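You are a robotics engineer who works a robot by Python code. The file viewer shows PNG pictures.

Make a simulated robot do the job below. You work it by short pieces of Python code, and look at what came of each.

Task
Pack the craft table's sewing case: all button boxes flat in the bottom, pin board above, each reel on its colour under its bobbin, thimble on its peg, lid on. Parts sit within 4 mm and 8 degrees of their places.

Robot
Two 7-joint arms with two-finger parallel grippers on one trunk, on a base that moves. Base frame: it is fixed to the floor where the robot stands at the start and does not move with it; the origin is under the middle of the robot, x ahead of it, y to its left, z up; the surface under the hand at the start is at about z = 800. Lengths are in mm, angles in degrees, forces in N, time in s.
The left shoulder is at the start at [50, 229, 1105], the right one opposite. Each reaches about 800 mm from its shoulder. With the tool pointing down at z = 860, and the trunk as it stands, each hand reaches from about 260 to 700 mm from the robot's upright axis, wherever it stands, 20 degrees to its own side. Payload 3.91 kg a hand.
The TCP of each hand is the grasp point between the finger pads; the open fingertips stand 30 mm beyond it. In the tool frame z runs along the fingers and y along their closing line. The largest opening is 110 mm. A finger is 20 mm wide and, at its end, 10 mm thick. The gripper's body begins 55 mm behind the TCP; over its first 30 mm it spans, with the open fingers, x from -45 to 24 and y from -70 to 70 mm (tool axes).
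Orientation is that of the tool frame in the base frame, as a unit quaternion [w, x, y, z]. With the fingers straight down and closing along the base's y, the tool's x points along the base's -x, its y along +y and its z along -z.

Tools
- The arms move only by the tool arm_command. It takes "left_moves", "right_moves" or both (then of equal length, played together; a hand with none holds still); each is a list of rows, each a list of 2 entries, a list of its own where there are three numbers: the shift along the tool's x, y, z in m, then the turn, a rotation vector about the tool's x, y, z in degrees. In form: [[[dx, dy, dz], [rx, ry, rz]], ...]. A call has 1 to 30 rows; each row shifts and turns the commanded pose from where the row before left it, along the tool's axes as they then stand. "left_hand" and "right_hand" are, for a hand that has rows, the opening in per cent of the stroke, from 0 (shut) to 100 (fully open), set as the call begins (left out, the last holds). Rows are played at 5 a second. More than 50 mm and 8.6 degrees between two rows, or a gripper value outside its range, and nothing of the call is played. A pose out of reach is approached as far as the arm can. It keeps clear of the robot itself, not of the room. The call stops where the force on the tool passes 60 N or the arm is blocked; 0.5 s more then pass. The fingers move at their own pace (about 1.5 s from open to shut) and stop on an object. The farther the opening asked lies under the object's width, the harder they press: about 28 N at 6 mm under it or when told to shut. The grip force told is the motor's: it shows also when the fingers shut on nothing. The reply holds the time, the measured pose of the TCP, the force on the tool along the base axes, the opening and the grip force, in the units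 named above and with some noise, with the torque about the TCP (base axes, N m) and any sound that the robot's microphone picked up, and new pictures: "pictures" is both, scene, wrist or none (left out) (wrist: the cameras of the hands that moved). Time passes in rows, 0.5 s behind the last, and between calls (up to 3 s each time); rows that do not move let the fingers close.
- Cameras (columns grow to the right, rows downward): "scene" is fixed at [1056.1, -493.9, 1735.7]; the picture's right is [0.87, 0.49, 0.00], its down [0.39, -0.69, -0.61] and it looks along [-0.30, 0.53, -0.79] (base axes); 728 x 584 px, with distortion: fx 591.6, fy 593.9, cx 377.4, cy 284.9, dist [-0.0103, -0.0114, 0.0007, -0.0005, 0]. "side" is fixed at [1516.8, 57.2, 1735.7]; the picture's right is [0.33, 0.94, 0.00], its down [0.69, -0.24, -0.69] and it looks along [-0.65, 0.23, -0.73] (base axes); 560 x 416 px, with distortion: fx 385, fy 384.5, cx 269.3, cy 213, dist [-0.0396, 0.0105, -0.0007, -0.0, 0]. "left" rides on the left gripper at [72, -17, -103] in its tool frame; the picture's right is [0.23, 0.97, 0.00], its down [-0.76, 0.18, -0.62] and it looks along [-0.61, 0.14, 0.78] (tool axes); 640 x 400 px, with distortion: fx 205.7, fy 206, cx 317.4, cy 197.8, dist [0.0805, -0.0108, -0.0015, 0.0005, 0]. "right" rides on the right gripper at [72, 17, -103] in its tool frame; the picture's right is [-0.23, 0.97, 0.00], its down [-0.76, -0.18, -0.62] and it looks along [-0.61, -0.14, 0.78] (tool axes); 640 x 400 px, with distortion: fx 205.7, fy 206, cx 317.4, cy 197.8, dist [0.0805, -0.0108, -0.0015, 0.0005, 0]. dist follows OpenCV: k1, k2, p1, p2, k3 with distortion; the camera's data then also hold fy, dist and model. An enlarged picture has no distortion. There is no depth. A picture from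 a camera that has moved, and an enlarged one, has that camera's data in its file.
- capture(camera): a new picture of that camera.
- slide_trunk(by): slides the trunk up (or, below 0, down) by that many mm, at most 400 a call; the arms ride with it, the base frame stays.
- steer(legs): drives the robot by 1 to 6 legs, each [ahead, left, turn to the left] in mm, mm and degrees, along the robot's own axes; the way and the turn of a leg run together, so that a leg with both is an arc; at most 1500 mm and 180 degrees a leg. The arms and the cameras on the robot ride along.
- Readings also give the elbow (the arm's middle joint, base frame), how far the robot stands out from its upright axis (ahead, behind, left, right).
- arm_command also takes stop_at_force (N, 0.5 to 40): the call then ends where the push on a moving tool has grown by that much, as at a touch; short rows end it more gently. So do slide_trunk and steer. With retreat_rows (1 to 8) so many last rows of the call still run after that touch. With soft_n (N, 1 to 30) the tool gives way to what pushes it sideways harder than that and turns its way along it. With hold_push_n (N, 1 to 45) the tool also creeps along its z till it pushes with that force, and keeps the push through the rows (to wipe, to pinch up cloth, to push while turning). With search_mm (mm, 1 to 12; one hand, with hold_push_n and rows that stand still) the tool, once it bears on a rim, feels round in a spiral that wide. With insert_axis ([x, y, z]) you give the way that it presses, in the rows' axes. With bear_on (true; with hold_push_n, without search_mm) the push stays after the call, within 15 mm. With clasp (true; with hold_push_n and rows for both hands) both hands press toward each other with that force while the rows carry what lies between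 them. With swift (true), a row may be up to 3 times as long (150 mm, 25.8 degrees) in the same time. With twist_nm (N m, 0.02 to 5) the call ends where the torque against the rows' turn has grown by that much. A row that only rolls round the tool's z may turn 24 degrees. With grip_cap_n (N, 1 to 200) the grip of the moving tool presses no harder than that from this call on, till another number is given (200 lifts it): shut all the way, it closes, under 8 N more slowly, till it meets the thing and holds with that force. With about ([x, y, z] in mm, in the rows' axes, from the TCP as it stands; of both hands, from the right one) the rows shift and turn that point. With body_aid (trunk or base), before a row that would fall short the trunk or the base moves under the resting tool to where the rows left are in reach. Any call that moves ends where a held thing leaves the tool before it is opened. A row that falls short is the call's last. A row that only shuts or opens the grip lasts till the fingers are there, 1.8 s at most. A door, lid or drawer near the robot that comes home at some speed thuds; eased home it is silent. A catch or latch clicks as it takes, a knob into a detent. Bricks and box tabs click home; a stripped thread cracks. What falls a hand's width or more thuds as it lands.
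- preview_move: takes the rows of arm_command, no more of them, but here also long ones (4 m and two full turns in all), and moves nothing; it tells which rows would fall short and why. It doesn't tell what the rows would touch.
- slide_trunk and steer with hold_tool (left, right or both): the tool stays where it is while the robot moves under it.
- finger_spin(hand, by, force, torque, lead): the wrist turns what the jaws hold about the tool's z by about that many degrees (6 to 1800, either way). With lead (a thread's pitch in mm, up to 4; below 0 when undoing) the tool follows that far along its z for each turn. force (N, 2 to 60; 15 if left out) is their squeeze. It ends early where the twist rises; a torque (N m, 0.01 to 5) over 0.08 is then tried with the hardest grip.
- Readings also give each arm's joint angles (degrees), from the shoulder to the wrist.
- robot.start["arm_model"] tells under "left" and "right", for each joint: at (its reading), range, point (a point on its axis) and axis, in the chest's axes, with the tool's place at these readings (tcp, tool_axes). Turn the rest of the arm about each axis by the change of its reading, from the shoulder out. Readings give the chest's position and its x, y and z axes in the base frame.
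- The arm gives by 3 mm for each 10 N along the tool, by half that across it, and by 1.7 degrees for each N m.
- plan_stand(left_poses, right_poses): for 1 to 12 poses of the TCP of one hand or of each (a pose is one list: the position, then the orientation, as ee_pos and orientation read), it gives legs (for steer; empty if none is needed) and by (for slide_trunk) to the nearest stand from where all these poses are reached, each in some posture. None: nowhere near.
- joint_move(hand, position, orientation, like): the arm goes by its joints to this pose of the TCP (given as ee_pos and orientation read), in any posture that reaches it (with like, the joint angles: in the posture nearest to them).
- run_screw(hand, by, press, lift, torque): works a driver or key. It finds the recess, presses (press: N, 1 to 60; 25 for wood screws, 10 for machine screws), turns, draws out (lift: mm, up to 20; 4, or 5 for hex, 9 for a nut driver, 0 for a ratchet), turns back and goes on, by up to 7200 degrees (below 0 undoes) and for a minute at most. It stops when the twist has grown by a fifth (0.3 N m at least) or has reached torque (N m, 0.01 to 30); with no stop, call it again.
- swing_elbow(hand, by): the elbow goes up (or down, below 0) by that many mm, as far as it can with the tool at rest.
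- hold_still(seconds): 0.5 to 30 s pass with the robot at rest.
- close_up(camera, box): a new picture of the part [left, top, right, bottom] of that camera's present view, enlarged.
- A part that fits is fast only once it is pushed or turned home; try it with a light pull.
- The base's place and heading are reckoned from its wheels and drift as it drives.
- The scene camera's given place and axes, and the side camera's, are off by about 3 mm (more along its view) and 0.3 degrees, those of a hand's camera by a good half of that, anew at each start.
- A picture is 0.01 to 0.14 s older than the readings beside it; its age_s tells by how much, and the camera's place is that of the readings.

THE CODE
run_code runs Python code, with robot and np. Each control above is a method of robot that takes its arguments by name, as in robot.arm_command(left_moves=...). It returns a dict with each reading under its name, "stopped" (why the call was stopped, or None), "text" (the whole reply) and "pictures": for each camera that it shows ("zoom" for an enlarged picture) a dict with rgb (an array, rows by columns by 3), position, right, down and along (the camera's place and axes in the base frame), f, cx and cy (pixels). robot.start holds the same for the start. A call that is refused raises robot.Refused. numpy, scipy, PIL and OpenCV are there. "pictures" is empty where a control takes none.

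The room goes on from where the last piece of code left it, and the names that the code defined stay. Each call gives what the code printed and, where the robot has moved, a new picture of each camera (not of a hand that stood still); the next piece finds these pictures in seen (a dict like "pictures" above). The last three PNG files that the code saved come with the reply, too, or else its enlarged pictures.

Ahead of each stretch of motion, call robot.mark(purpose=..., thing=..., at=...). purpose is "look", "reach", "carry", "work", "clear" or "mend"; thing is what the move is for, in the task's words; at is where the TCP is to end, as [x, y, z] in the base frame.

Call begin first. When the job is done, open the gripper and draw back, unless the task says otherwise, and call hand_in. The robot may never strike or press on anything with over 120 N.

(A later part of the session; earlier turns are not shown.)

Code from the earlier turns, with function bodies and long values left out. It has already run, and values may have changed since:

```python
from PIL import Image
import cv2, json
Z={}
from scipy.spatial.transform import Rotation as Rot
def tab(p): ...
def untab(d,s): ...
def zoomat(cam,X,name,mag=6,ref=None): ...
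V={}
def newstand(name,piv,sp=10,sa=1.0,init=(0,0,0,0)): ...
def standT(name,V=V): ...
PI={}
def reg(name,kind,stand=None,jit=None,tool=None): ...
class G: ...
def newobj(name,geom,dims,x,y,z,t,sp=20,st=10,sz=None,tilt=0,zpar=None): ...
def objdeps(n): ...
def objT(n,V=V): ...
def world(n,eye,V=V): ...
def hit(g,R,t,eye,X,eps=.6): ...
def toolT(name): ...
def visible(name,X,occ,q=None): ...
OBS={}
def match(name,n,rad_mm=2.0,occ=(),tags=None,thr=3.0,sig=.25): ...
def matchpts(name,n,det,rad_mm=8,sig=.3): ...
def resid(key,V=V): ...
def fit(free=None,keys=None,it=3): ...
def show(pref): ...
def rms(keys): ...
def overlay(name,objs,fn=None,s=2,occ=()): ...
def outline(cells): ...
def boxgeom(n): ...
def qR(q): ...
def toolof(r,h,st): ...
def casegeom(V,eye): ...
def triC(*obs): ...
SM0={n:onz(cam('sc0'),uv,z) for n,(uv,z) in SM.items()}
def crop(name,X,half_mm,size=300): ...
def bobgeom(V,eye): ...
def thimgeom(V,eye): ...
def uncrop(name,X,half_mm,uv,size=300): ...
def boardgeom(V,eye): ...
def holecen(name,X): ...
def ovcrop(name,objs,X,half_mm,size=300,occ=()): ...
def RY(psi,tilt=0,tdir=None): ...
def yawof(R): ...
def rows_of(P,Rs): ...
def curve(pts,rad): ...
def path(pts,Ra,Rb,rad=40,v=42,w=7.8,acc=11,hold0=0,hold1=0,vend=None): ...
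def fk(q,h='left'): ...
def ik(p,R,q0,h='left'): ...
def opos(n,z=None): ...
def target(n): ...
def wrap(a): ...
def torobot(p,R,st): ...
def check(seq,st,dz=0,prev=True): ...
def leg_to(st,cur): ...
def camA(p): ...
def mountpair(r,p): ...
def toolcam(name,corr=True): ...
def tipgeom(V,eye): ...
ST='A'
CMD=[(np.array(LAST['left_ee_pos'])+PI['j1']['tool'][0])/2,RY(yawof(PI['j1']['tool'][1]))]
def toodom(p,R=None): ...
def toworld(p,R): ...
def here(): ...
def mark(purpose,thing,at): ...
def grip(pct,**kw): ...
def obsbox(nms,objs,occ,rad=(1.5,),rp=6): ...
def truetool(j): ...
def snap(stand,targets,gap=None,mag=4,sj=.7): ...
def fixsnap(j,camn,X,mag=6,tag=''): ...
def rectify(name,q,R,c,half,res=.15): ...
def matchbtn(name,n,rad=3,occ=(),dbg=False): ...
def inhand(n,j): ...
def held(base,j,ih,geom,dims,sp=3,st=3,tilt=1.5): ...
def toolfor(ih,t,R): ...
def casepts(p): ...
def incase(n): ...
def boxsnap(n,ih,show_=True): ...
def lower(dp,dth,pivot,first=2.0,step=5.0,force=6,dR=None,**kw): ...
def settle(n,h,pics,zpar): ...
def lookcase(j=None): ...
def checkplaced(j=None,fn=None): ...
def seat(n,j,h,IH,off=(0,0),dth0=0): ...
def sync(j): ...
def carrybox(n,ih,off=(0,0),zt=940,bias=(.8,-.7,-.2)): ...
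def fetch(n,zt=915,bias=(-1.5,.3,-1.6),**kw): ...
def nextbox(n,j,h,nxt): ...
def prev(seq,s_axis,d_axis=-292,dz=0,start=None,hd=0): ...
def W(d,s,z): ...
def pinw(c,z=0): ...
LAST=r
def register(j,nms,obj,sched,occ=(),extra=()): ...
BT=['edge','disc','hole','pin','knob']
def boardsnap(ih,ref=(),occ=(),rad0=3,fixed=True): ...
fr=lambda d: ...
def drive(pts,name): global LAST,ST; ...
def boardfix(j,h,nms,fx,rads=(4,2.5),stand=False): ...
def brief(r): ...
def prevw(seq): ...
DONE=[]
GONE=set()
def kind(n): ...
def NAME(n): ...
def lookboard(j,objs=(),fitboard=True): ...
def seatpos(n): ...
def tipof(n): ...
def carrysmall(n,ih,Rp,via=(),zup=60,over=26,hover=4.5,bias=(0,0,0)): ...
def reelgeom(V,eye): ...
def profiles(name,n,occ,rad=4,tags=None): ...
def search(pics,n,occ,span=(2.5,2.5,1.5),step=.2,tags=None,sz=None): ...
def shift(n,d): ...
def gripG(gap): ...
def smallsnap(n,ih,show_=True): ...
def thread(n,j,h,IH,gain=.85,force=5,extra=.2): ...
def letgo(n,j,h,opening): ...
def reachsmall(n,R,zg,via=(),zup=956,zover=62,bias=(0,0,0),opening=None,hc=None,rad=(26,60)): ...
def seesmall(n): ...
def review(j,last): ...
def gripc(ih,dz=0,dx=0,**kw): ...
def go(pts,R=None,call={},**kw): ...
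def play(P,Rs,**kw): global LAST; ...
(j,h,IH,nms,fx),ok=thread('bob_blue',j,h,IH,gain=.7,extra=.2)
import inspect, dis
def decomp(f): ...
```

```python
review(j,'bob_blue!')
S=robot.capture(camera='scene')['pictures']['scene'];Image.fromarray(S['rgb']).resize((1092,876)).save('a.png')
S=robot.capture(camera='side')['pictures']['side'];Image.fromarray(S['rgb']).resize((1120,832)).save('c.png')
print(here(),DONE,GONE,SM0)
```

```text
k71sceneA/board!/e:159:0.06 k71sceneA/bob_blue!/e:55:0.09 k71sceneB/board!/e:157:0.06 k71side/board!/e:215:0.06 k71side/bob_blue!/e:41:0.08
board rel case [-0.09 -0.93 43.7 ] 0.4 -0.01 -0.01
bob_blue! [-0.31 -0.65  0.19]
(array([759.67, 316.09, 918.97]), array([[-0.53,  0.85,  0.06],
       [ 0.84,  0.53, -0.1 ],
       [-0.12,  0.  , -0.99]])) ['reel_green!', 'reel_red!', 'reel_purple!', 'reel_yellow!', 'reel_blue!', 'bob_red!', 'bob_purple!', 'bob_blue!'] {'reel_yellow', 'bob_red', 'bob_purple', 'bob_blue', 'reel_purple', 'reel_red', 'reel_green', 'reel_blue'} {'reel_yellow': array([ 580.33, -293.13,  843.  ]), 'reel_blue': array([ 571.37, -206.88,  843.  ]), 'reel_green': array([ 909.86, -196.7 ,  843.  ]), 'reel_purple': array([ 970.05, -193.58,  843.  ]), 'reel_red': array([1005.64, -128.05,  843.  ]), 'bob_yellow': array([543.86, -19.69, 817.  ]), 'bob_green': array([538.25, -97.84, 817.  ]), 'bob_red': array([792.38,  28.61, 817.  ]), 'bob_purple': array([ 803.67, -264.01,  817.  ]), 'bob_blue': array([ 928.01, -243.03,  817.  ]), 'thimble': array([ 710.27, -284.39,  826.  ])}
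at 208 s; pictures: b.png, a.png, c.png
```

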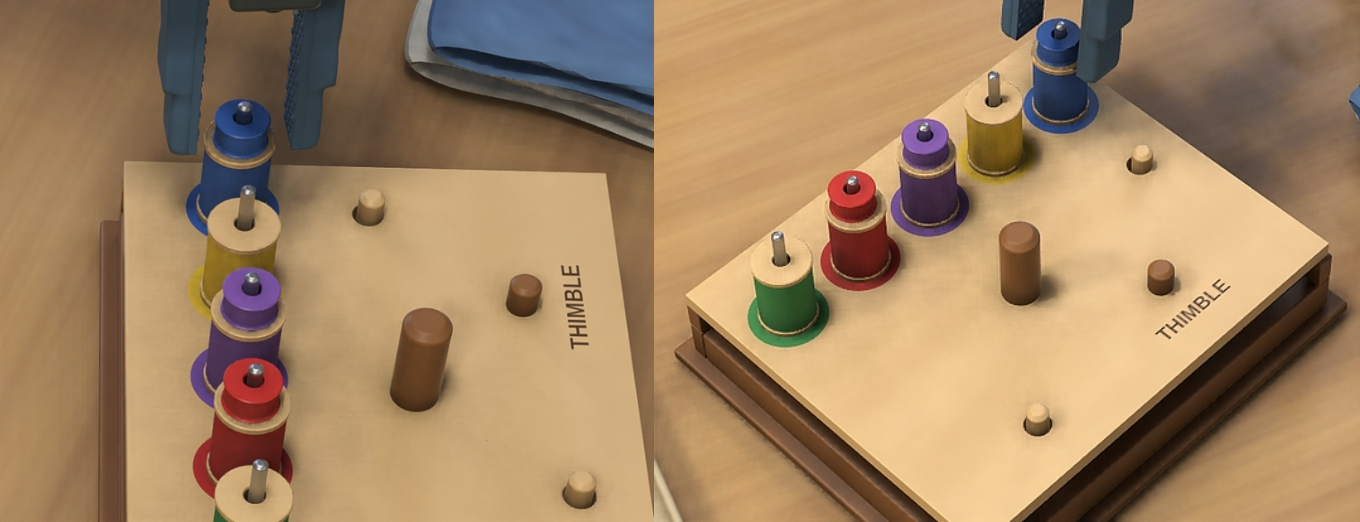

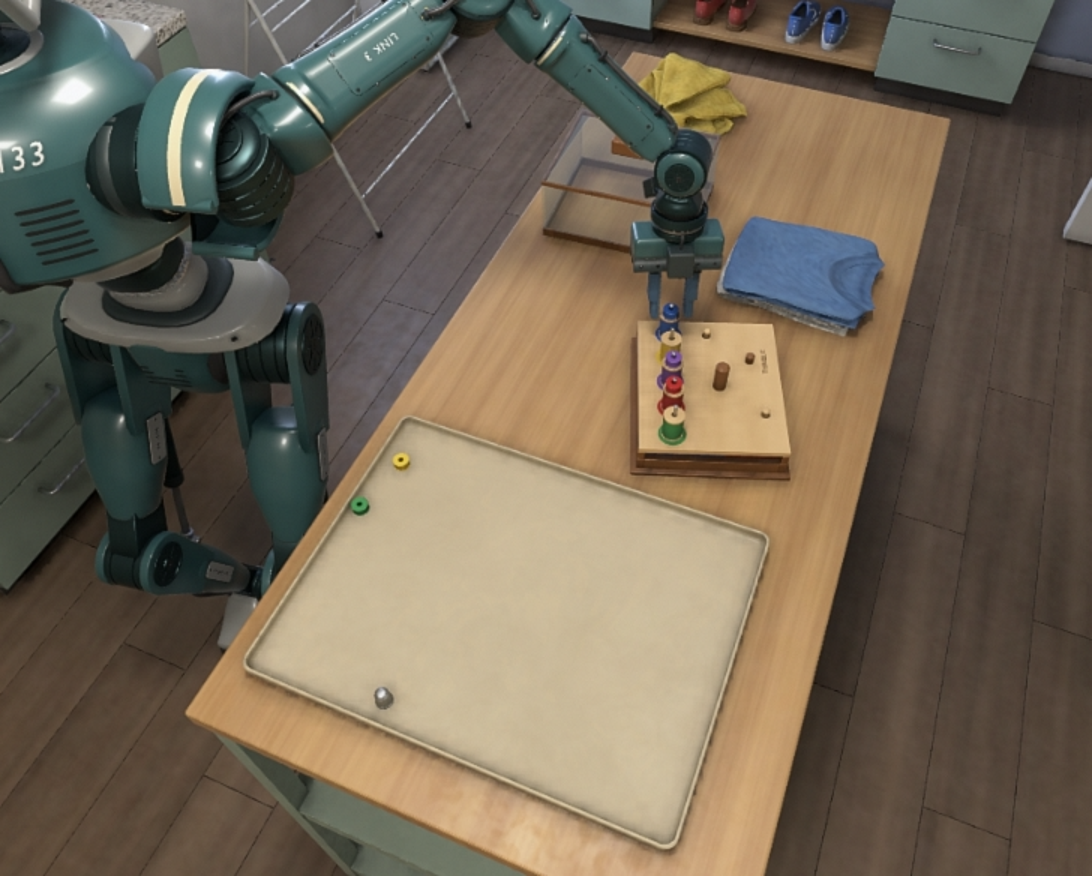

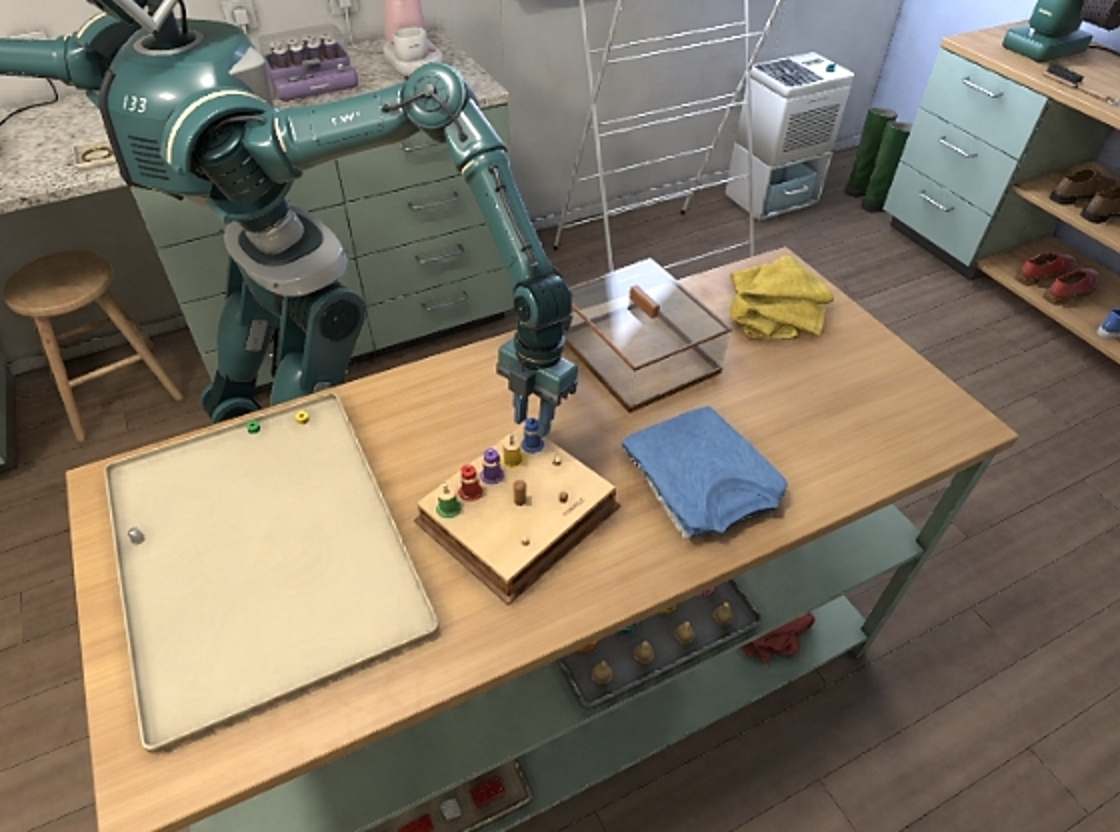

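```python
p,R=here();pu=np.array([p[0],p[1],965.])
Lc=np.array([574.3,582.9]);CCx=casepts([0,0,0])
print(CCx,tab(Lc),tab(CCx))
def sq(zl=1056):
    return [('up',pu,R)]
by=opos('bob_yellow');bg=opos('bob_green');th=opos('thimble');print(by,bg,th,[tipof(n) for n in('bob_yellow','bob_green','thimble')])
t=lambda n,z:np.array([*tipof(n)[:2],z])
seqA=[('up',pu,R),('via',W(225,-20,950),RY(-35,7)),('ov',by+[0,0,95],RY(-20)),('y',by+[0,0,33],RY(-20)),('ov',by+[0,0,95],RY(-20)),('via',W(225,-20,960),RY(-35)),('piny',t('bob_yellow',965),RY(-62)),('seat',t('bob_yellow',920),RY(-62)),('piny',t('bob_yellow',960),RY(-62)),
('via',W(225,-60,940),RY(-25)),('ov',bg+[0,0,95],RY(6.6)),('g',bg+[0,0,33],RY(6.6)),('ov',bg+[0,0,95],RY(6.6)),('via',W(225,-60,940),RY(-25)),('ping',t('bob_green',965),RY(-62)),('seat',t('bob_green',920),RY(-62)),('ping',t('bob_green',960),RY(-62)),
('ov',th+[0,0,100],RY(-62)),('th',th+[0,0,36],RY(-62)),('ov',th+[0,0,100],RY(-62)),('peg',t('thimble',965),RY(-50)),('peg',t('thimble',886),RY(-50)),('peg',t('thimble',965),RY(-50)),('lid',np.r_[Lc,985],RY(10.6)),('lid',np.r_[Lc,938],RY(10.6))]
for s_,hd in((62,14),(75,10)):
    prev(seqA,s_,-310,0,hd=hd)
    for dz in(0,78):
        prev([('up',pu+[0,0,dz],R),('lid',np.r_[Lc,985+dz],RY(10.6)),('lid',np.r_[Lc,938+dz],RY(10.6)),('hi',np.r_[Lc,1056],RY(10.6)),('mid',np.r_[(Lc+CCx[:2])/2,1056],RY(-26)),('hi',np.r_[CCx[:2],1056],RY(-63.8)),('on',np.r_[CCx[:2],945],RY(-63.8))],s_,-310,dz,hd=hd)
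```

```text
[846.37 259.91 798.9 ] [156.44 512.47] [389.27 160.15]
[542.78 -19.91 803.54] [537.03 -99.76 803.54] [ 706.93 -283.79  803.54] [array([780.8 , 274.45, 905.45]), array([838.51, 159.1 , 905.45]), array([877.88, 319.74, 862.25])]
Traceback (most recent call last):
  File "code81", line 12, in <module>
    prev(seqA,s_,-310,0,hd=hd)
    ~~~~^^^^^^^^^^^^^^^^^^^^^^
  File "code41", line 7, in prev
    o=robot.preview_move(left_moves=rows_of(P,Rs));print([s[0] for s in seq],'->',o['text']);return P,Rs
Refused: row 24 goes too far
at 208 s; pictures: scene, side
```

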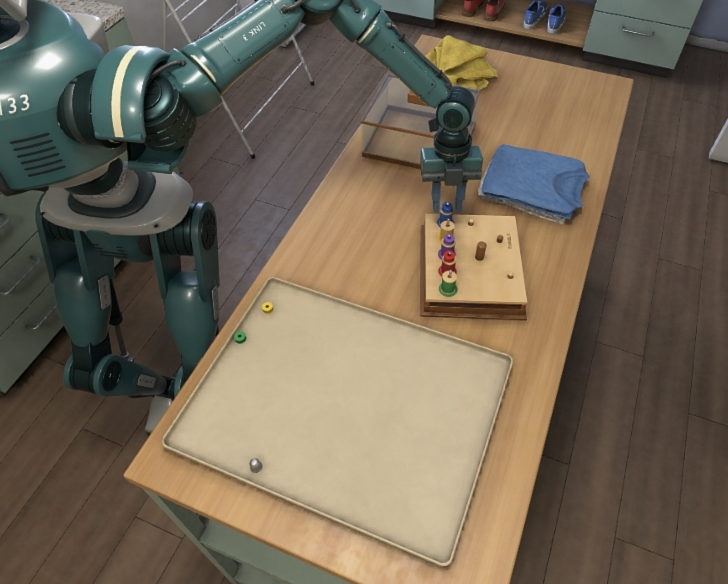

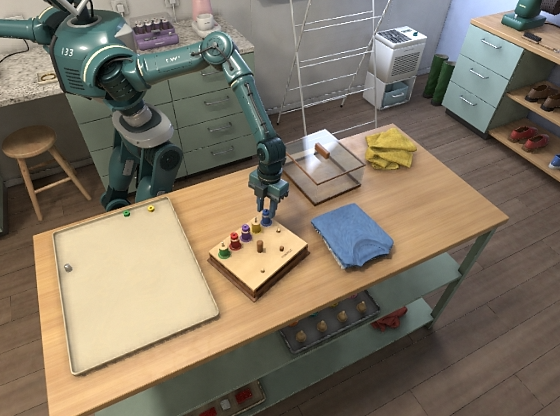

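```python
for s_,hd in((62,14),(75,10)):
    print('==',s_,hd)
    prev(seqA[:-2],s_,-310,0,hd=hd)
    for dz in(0,78):
        prev([('up',pu+[0,0,dz],R),('lid',np.r_[Lc,985+dz],RY(10.6)),('lid',np.r_[Lc,938+dz],RY(10.6)),('hi',np.r_[Lc,1056],RY(10.6)),('mid',np.r_[(Lc+CCx[:2])/2,1056],RY(-26)),('hi',np.r_[CCx[:2],1056],RY(-63.8)),('on',np.r_[CCx[:2],945],RY(-63.8))],s_,-310,dz,hd=hd)
```

```text
== 62 14
['up', 'via', 'ov', 'y', 'ov', 'via', 'piny', 'seat', 'piny', 'via', 'ov', 'g', 'ov', 'via', 'ping', 'seat', 'ping', 'ov', 'th', 'ov', 'peg', 'peg', 'peg'] -> every row is in reach
['up', 'lid', 'lid', 'hi', 'mid', 'hi', 'on'] -> left hand would fall short: row 4, 5 (row 4: joint 2, 5 at its end (1 is at the shoulder); short by 46.0 mm and 0.0 degrees; another posture of the arm reaches the last pose; with body_aid the robot looks for a place from which the rows are in reach)
['up', 'lid', 'lid', 'hi', 'mid', 'hi', 'on'] -> every row is in reach
== 75 10
['up', 'via', 'ov', 'y', 'ov', 'via', 'piny', 'seat', 'piny', 'via', 'ov', 'g', 'ov', 'via', 'ping', 'seat', 'ping', 'ov', 'th', 'ov', 'peg', 'peg', 'peg'] -> every row is in reach
['up', 'lid', 'lid', 'hi', 'mid', 'hi', 'on'] -> left hand would fall short: row 4, 5 (row 4: joint 2, 5 at its end (1 is at the shoulder); short by 70.0 mm and 0.0 degrees; another posture of the arm reaches the last pose; with body_aid the robot looks for a place from which the rows are in reach)
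['up', 'lid', 'lid', 'hi', 'mid', 'hi', 'on'] -> every row is in reach
at 208 s; pictures: scene, side
```

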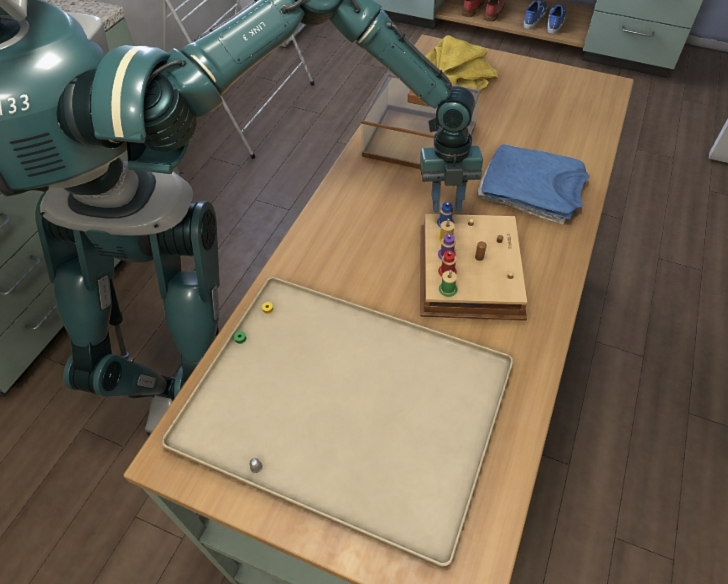

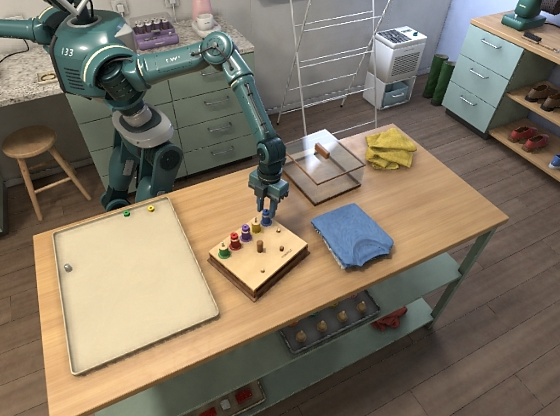

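```python
def drive2(d,s,dh,name,hold='left'):
    global LAST,ST
    Rs,ts=standT(ST);c=(Rs@np.array([*LAST['chest position'][:2],0])+ts)[:2]
    A0=np.array(LAST['chest axes']);hw=np.degrees(np.arctan2(A0[0][1],A0[0][0]))+V[ST+'.t']
    legs=[leg_to((*untab(d,s),hw+dh),(*c,hw))];print('from',tab(c),hw,'legs',legs)
    r=robot.steer(legs=legs,hold_tool=hold);LAST=r;c1=np.array(r['chest position'],float)
    print('tool moved',np.array(r['left_ee_pos'])-CMD[0],np.degrees(Rot.from_matrix(qR(r['left_orientation'])@CMD[1].T).as_rotvec()))
    CMD[:]=[np.array(r['left_ee_pos'],float),qR(r['left_orientation'])]
    off=Rs@np.array([c1[0],c1[1],0])+ts-[c1[0],c1[1],0]
    newstand(name,c1,12,1.0,init=(off[0],off[1],V[ST+'.z'],V[ST+'.t']));ST=name
    brief(r);print(r['chest position'],r['robot x, y, heading'],tab(c1+off));return r
p,R=here();pu=np.array([p[0],p[1],968.])
mark('clear',NAME('bob_blue'),pu)
r=go([pu],None,v=46)
assert not r['stopped']
mark('reach',NAME('bob_yellow'),opos('bob_yellow')+[0,0,33.3])
r=drive2(-310,62,14,'E')
print(r['text'])
```

```text
t 209.1 stopped None pos [760.8, 319.3, 968.8] cmd [761.16 322.4  967.96] yaw -58.12 -57.97 F [0.2, 0.4, -0.8] T [-0.02, 0.02, -0.01] gap 34.0 0.0 q [60.7, 147.0, -116.2, 83.0, 133.8, -53.1, -74.6] elb [506.4, 270.9, 1319.2]
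from [-313.01  -60.23] -69.70733705922125 legs [[-113.60746060003574, 46.01914267109621, 14.0]]
tool moved [ 2.24 -4.1   1.34] [ 0.26  0.29 -0.4 ]
t 212.2 stopped None pos [763.4, 318.3, 969.3] cmd [763.4 318.3 969.3] yaw -58.36 -58.36 F [0.6, -0.7, 0.6] T [0.01, 0.03, -0.03] gap 34.0 0.2 q [34.7, 129.8, -84.3, 104.7, 126.3, -41.5, -42.4] elb [538.1, 401.5, 1356.9]
[166.3, 86.7, 1204.4] [166.4, 89.6, -56.2] [-308.57   61.07]
t: 212.2
left_ee_pos: [763.4, 318.3, 969.3]
left_orientation: [0.05, 0.487, 0.872, -0.029]
left_wrist_force: [0.6, -0.7, 0.6]
left_wrist_torque: [0.01, 0.03, -0.03]
left_finger_gap: 34.0
left_finger_force: 0.2
left_joint angles: [34.7, 129.8, -84.3, 104.7, 126.3, -41.5, -42.4]
left_elbow: [538.1, 401.5, 1356.9]
right_ee_pos: [322.1, -367.6, 1182.3]
right_orientation: [-0.001, 0.47, 0.883, 0.001]
right_wrist_force: [0.1, -0.2, 0.1]
right_wrist_torque: [0.0, -0.02, -0.01]
right_finger_gap: 109.9
right_finger_force: 0.1
right_joint angles: [100.0, 29.7, -72.9, 90.4, -80.5, 111.7, -116.2]
right_elbow: [44.3, -384.1, 1258.7]
trunk travel left (down, up): [-424.0, 79.0]
robot x, y, heading: [166.4, 89.6, -56.2]
stands out: [509.0, 295.0, 681.0, 435.0]
chest position: [166.3, 86.7, 1204.4]
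chest axes: [[0.5598, -0.8286, -0.0003], [0.8286, 0.5598, 0.0001], [0.0, -0.0003, 1.0]]
stops so far: 1
at 212 s; pictures: scene, right, left, side
```

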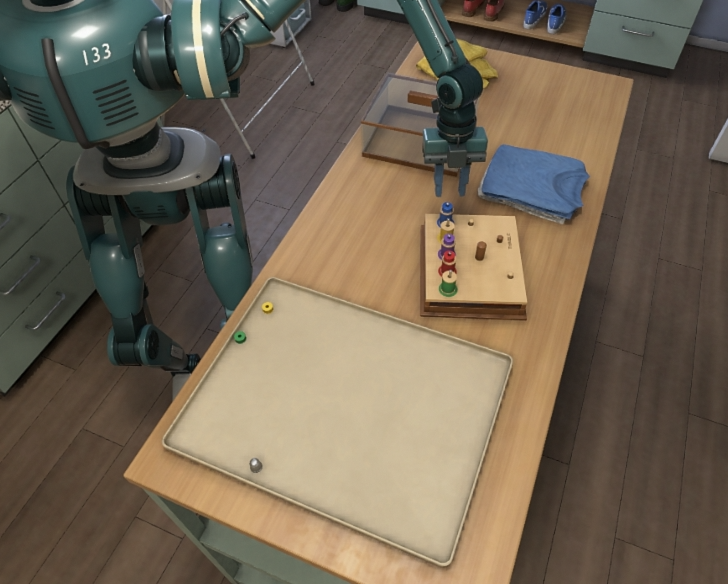

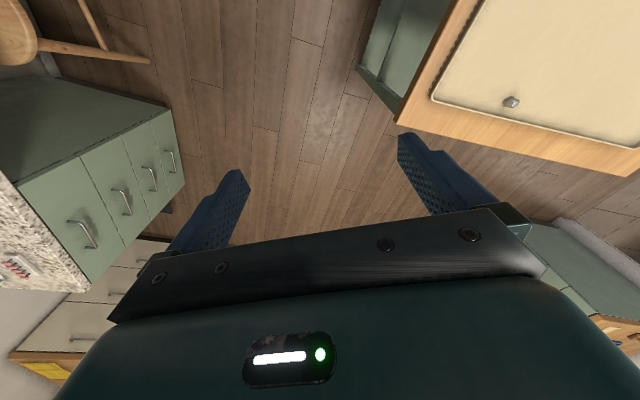

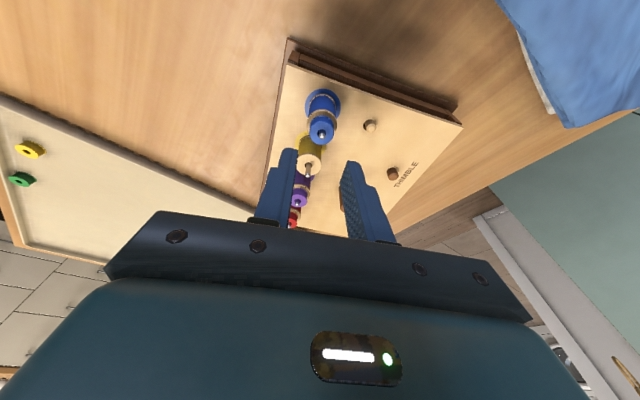

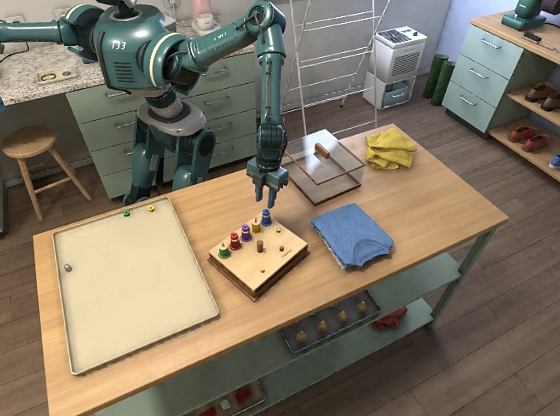

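```python
print(BT)
j,nms=snap(ST,[casepts([0,70,55]),casepts([-45,70,75]),(opos('bob_yellow')+opos('bob_green'))/2+[0,0,7]],mag=[2.0,3.5,6],sj=.5)
occ=['board!','case']+DONE
register(j,nms[:2],'board!',[(6,BT),(3,BT),(1.5,BT),(.8,BT)],occ=occ)
a=overlay(nms[0],occ,s=1.3,occ=occ);b=overlay(nms[2],['bob_yellow','bob_green'],s=1.3)
Image.fromarray(np.vstack([a,b])).save('a.png')
```

```text
['edge', 'disc', 'hole', 'pin', 'knob']
E.x=0.33(0.62) E.y=-8.22(1.06) E.z=0.10(0.47) E.t=0.02(0.09) j72.x=0.00(0.50) j72.y=-0.00(0.50) j72.z=0.02(0.45) j72.a=0.06(0.07) j72.b=0.06(0.06) j72.c=0.00(0.08)
j72_0/board!/e:106:0.08 j72_1/board!/e:83:0.09
at 212 s; pictures: a.png
```

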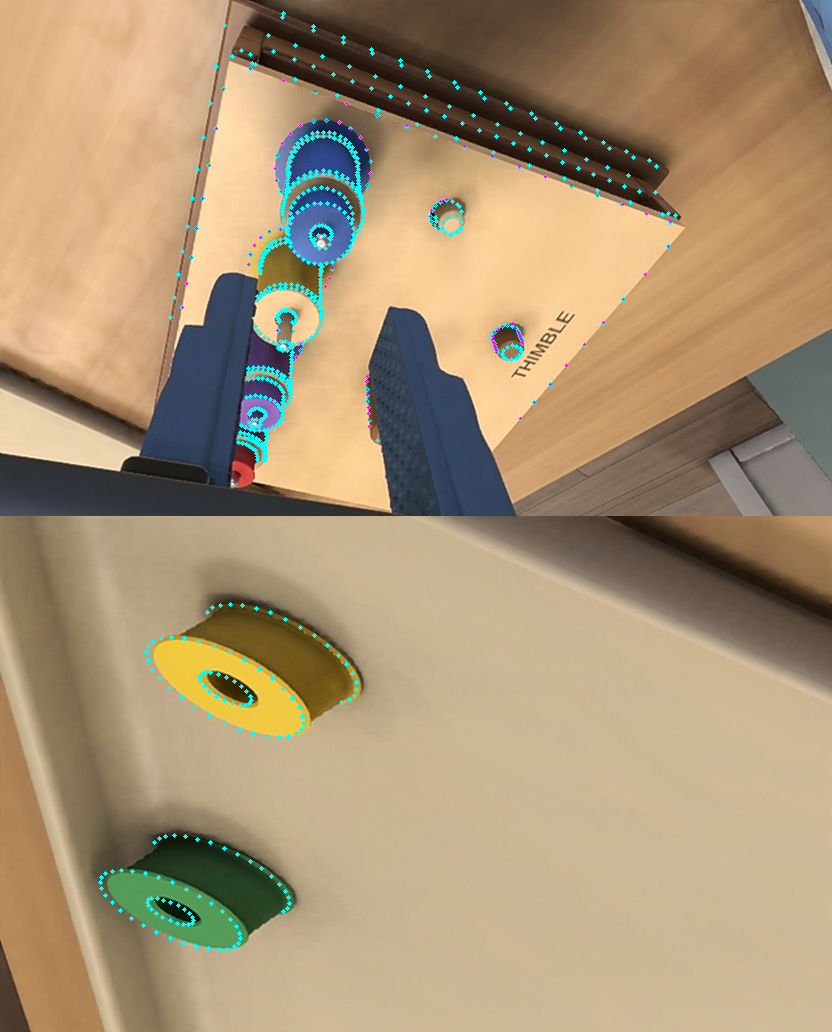

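```python
mid=(opos('bob_yellow')+opos('bob_green'))/2+[0,0,7]
fx=[fixsnap(j,'scene',mid),fixsnap(j,'side',mid)]
BB=['bob_yellow','bob_green']
for rad in(2,1,.7):
    for nm in fx+[nms[2]]:
        for b in BB: match(nm,b,rad,occ=BB,thr=4)
    ks=[k for k in OBS if k[0] in fx+nms]
    fit(lambda d:d.startswith(ST+'.') or d.startswith(j+'.') or d in('bob_yellow.x','bob_yellow.y','bob_green.x','bob_green.y'),ks,it=2)
rms(ks);show([ST+'.','bob_yellow.','bob_green.'])
print(tab(opos('bob_yellow')),tab(opos('bob_green')))
Image.fromarray(np.hstack([cv2.resize(overlay(fx[0],BB,s=1),(654,522)),cv2.resize(overlay(fx[1],BB,s=1),(706,522))])).save('b.png')
n='bob_yellow'
p0=here()[0];g=opos(n)+[0,0,33.3];mark('reach',NAME(n),g)
r=go([W(200,20,955),g+[0,0,62],g-[-1,-.6,-1.2]],RY(-20),rad=[90,34],hold1=40,v=46,w=8.3)
j,IH,nms=seesmall(n)
```

```text
j72_0/board!/e:106:0.09 j72_1/board!/e:83:0.09 j72_scene/bob_yellow/e:71:0.08 j72_scene/bob_green/e:72:0.05 j72_side/bob_yellow/e:65:0.12 j72_side/bob_green/e:71:0.14 j72_2/bob_yellow/e:71:0.15 j72_2/bob_green/e:69:0.14
bob_yellow.x=542.76(0.04) bob_yellow.y=-19.89(0.04) bob_yellow.t=0.00(0.00) bob_green.x=537.04(0.04) bob_green.y=-99.76(0.04) bob_green.t=0.00(0.00) E.x=0.14(0.60) E.y=-7.44(0.98) E.z=0.20(0.46) E.t=-0.03(0.08)
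[ 55.31 -82.61] [  40.37 -161.28]
t 215.7 stopped None pos [544.1, -11.0, 836.6] cmd [543.67 -11.65 837.84] yaw -20.15 -19.97 F [0.7, 0.4, -0.4] T [-0.03, 0.03, -0.01] gap 34.0 0.0 q [-66.5, 144.2, 14.3, 128.3, 59.7, -31.5, 132.0] elb [667.3, 75.5, 1289.3]
search [1.8 0.3 0.3] 0.52 0.17
j73_1/bob_yellow/e:70:0.09 j73_0/bob_green/e:65:0.07
sync [-0.47  0.47 -2.57] [-0.2  -0.16 -0.18]
tool - part (world) [ 0.53  1.07 31.93] in tool [ 0.25 -1.11 31.93]
at 216 s; pictures: scene, left, side, b.png, a.png
```

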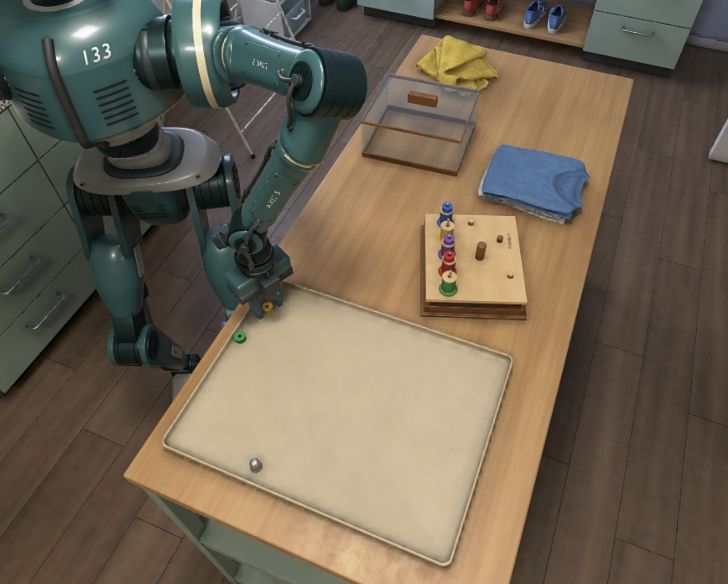

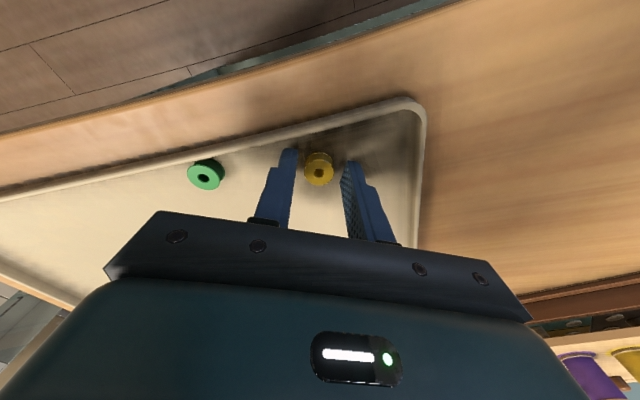

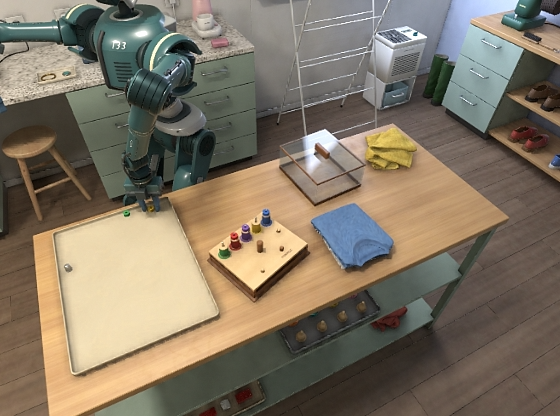

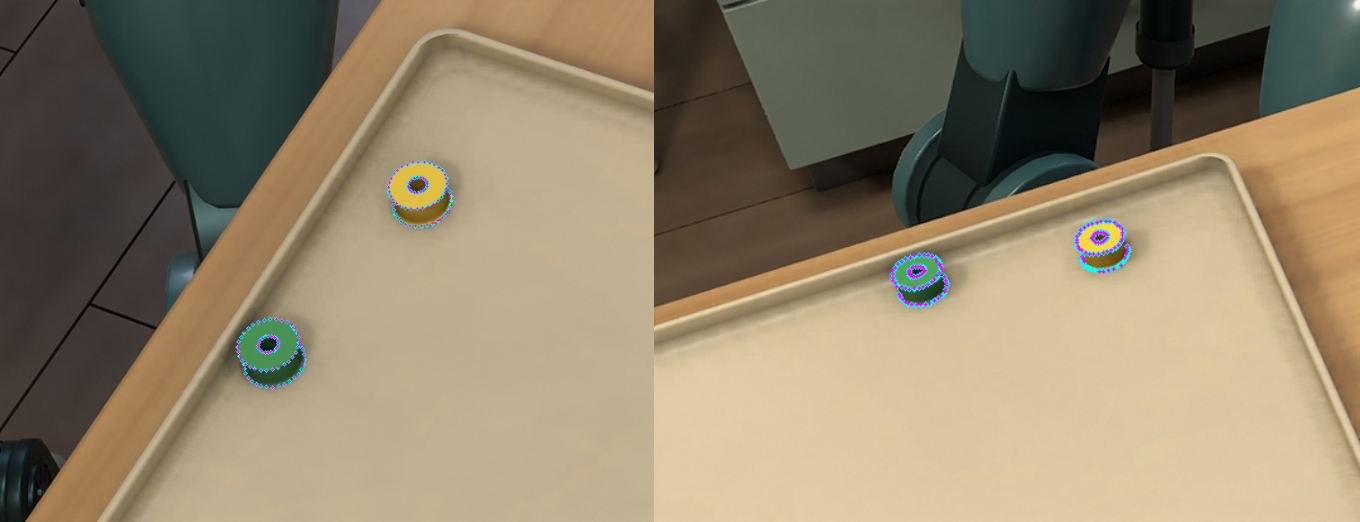

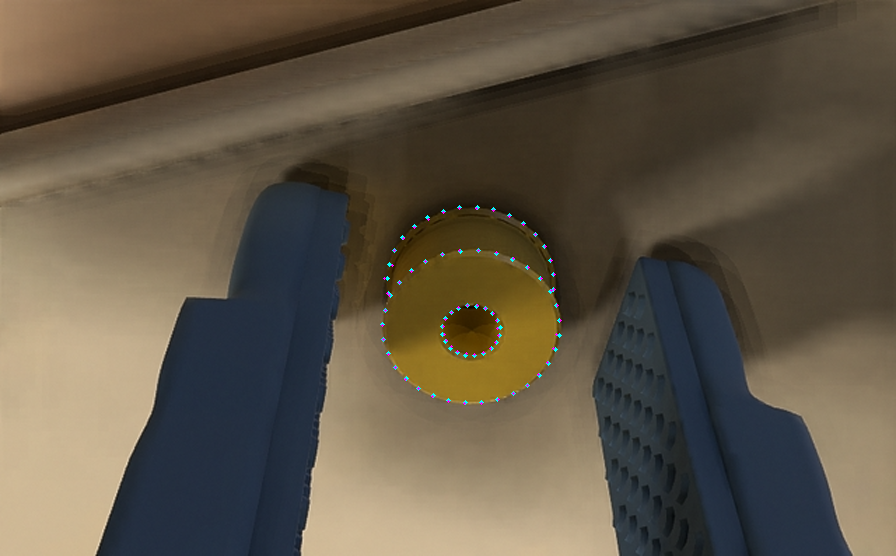

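```python
jy=j
zoomat('left',toodom(opos('bob_green')+[-6,0,7]),'gr_l',5,ref=Z[j]);reg('gr_l','left',ST,j,PI[j]['tool'])
r,IH=gripc(IH,dz=32.4-IH[1][2])
assert 15<r['left_finger_gap']<23,r['left_finger_gap']
j,h,IH,nms,fx=carrysmall(n,IH,-62,via=[W(200,20,968)],bias=(1.2,1,.6))
```

```text
t 216.8 stopped None pos [543.9, -12.6, 838.5] cmd [542.91 -11.99 835.73] yaw -20.15 -19.97 F [0.8, 0.5, -0.4] T [-0.02, 0.02, 0.01] gap 19.7 13.6 q [-66.4, 144.3, 14.4, 128.3, 60.1, -31.5, 131.7] elb [667.3, 75.5, 1289.3]
t 220.2 stopped None pos [780.4, 280.9, 943.2] cmd [779.64 281.08 941.54] yaw -62.01 -61.97 F [0.4, 0.7, -0.1] T [-0.01, 0.01, 0.02] gap 19.7 14.2 q [23.4, 121.6, -72.6, 101.8, 119.2, -44.6, -32.8] elb [581.4, 367.7, 1342.6]
search [-0.  -0.2 -0.2] 0.54 0.26
bob_yellow rel seat (u,v,z) [-1.09 -1.09 22.09] above tip 3.93 tilt 0.59 -0.23
j74_1/board!/e:108:0.23 j74_1/reel_red!/e:15:0.63 j74_1/reel_purple!/e:7:0.32 j74_1/reel_yellow!/e:53:0.26 j74_1/reel_blue!/e:42:0.32 j74_1/bob_purple!/e:28:0.13 j74_1/bob_blue!/e:47:0.27 j74_2/board!/e:87:0.16 j74_2/reel_purple!/e:9:0.40 j74_2/reel_yellow!/e:43:0.18 j74_2/reel_blue!/e:44:0.28 j74_2/bob_purple!/e:13:0.05 j74_2/bob_blue!/e:47:0.14 j74_0/bob_yellow@j74/e:56:0.11 j74_scene/bob_yellow@j74/e:60:0.10 j74_side/bob_yellow@j74/e:35:0.12
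in hand [ 0.1  -0.33 32.58]
at 220 s; pictures: scene, left, side, a.png, b.png
```

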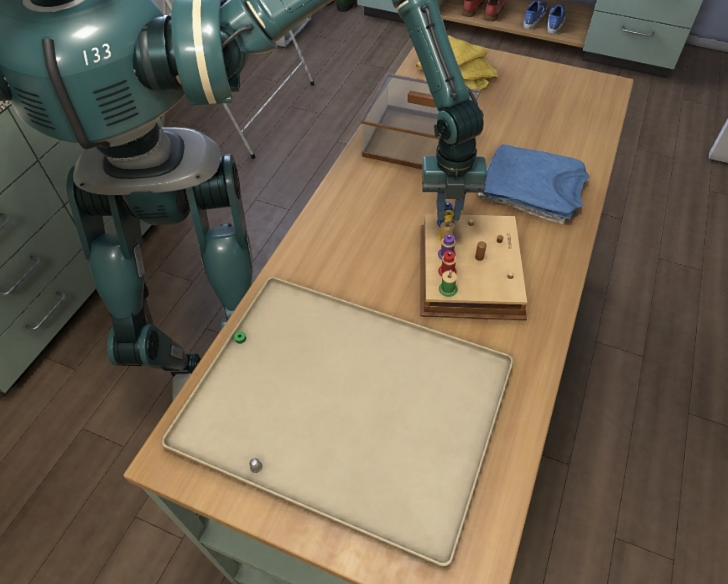

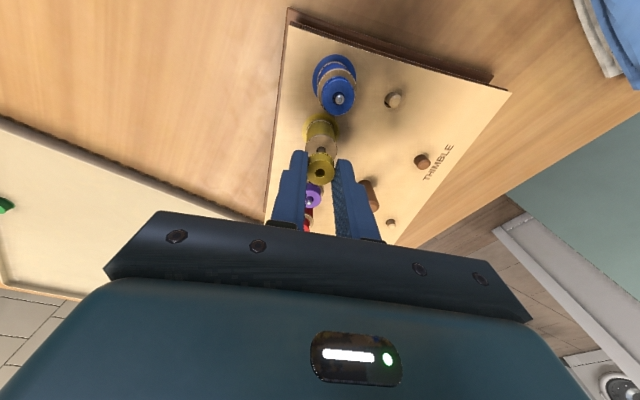

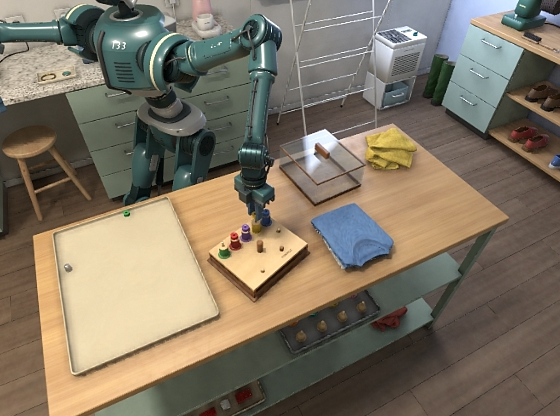

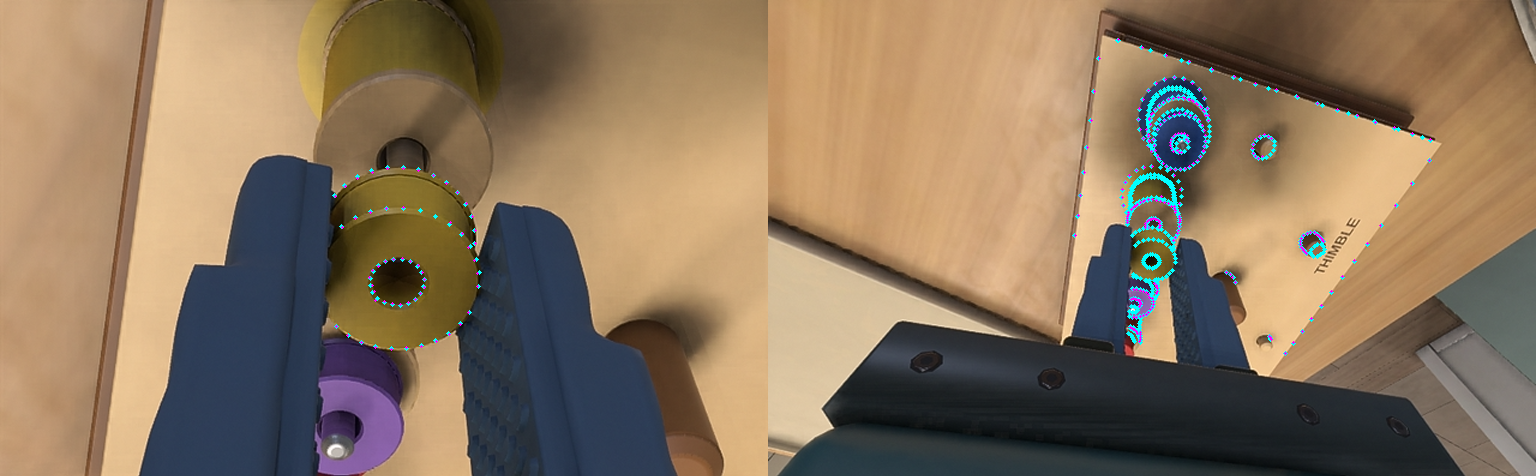

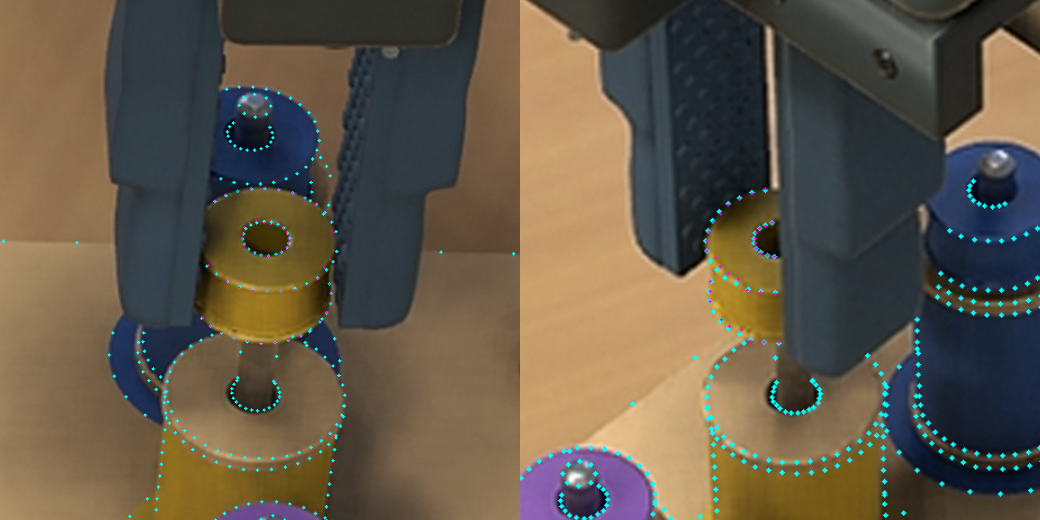

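```python
show([j+'.'])
j,h,IH,nms,fx=smallsnap(n,IH)
show([j+'.'])
```

```text
j74.x=0.97(0.04) j74.y=-0.66(0.05) j74.z=-2.63(0.10) j74.a=0.03(0.04) j74.b=0.03(0.04) j74.c=-0.09(0.02)
search [-0. -0. -0.] 0.55 0.26
bob_yellow rel seat (u,v,z) [-1.03 -1.09 22.1 ] above tip 3.94 tilt 0.76 -0.45
j75_1/board!/e:108:0.24 j75_1/reel_red!/e:15:0.63 j75_1/reel_purple!/e:7:0.31 j75_1/reel_yellow!/e:53:0.27 j75_1/reel_blue!/e:43:0.32 j75_1/bob_purple!/e:28:0.13 j75_1/bob_blue!/e:47:0.27 j75_2/board!/e:86:0.14 j75_2/reel_purple!/e:9:0.37 j75_2/reel_yellow!/e:43:0.19 j75_2/reel_blue!/e:43:0.29 j75_2/bob_purple!/e:13:0.06 j75_2/bob_blue!/e:47:0.13 j75_0/bob_yellow@j75/e:56:0.10 j75_scene/bob_yellow@j75/e:60:0.08 j75_side/bob_yellow@j75/e:35:0.14
in hand [ 0.1  -0.27 32.58]
j75.x=0.97(0.04) j75.y=-0.66(0.05) j75.z=-2.62(0.10) j75.a=0.03(0.04) j75.b=0.04(0.04) j75.c=-0.09(0.02)
at 220 s; pictures: a.png, b.png
```

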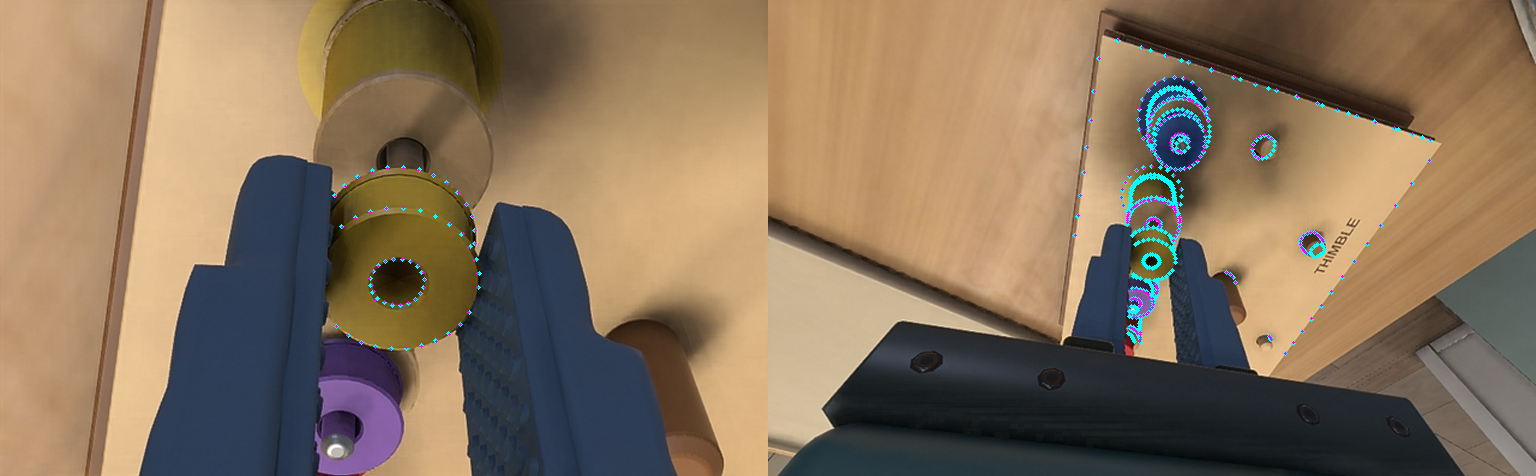

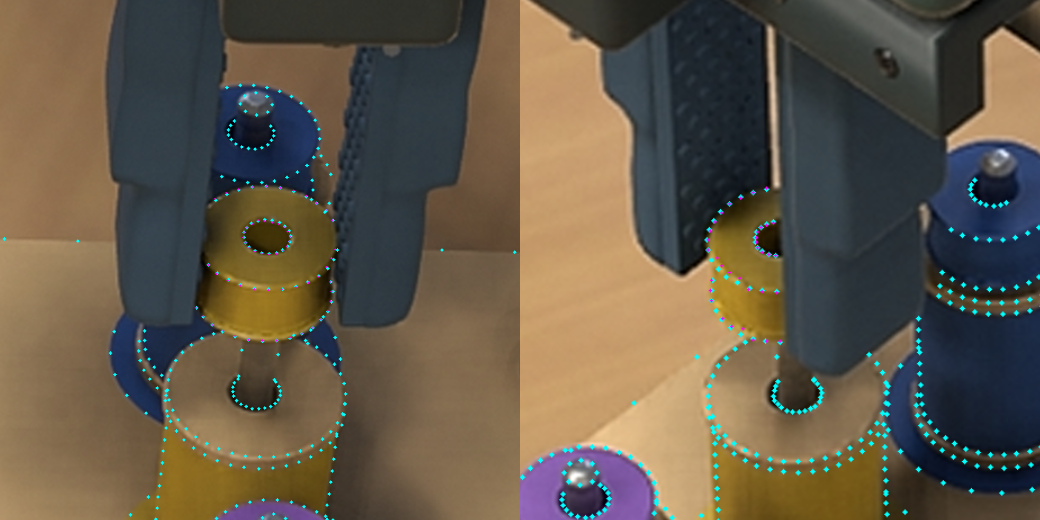

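```python
(j,h,IH,nms,fx),ok=thread(n,j,h,IH,gain=.75,extra=.2)
print(ok)
if ok: letgo(n,j,h,30)
```

```text
sync [ 0.73 -0.2   0.22] [-0.09 -0.04 -0.06]
t 222.0 stopped None pos [780.2, 280.3, 922.2] cmd [780.7  281.95 919.46] yaw -62.01 -61.97 F [-0.2, 0.1, 1.0] T [-0.01, 0.02, 0.03] gap 19.7 14.0 q [22.7, 118.8, -74.1, 100.6, 117.8, -42.1, -32.1] elb [591.9, 368.7, 1329.9]
search [ 0.2 -0.2 -0.4] 0.53 0.28
bob_yellow rel seat (u,v,z) [-0.42 -0.48  0.3 ] above tip -17.86 tilt 1.27 -0.23
j76_1/board!/e:101:0.19 j76_1/reel_purple!/e:19:0.40 j76_1/reel_yellow!/e:22:0.47 j76_1/reel_blue!/e:41:0.27 j76_1/bob_purple!/e:17:0.15 j76_1/bob_blue!/e:46:0.17 j76_2/board!/e:80:0.16 j76_2/reel_purple!/e:15:0.24 j76_2/reel_yellow!/e:15:0.35 j76_2/reel_blue!/e:45:0.26 j76_2/bob_blue!/e:47:0.17 j76_0/bob_yellow@j76/e:48:0.12 j76_scene/bob_yellow@j76/e:53:0.09 j76_side/bob_yellow@j76/e:31:0.14
in hand [-0.14 -0.27 32.9 ]
True
sync [-0.09 -0.03  0.82] [-0.13  0.09 -0.02]
t 222.5 stopped None pos [780.1, 280.3, 922.1] cmd [780.61 281.92 920.28] yaw -62.01 -61.97 F [0.4, -0.3, -0.3] T [0.02, 0.04, 0.04] gap 33.0 0.0 q [22.7, 118.8, -74.1, 100.7, 117.8, -42.1, -32.1] elb [589.7, 369.1, 1331.5]
at 223 s; pictures: scene, left, side, a.png, b.png
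```

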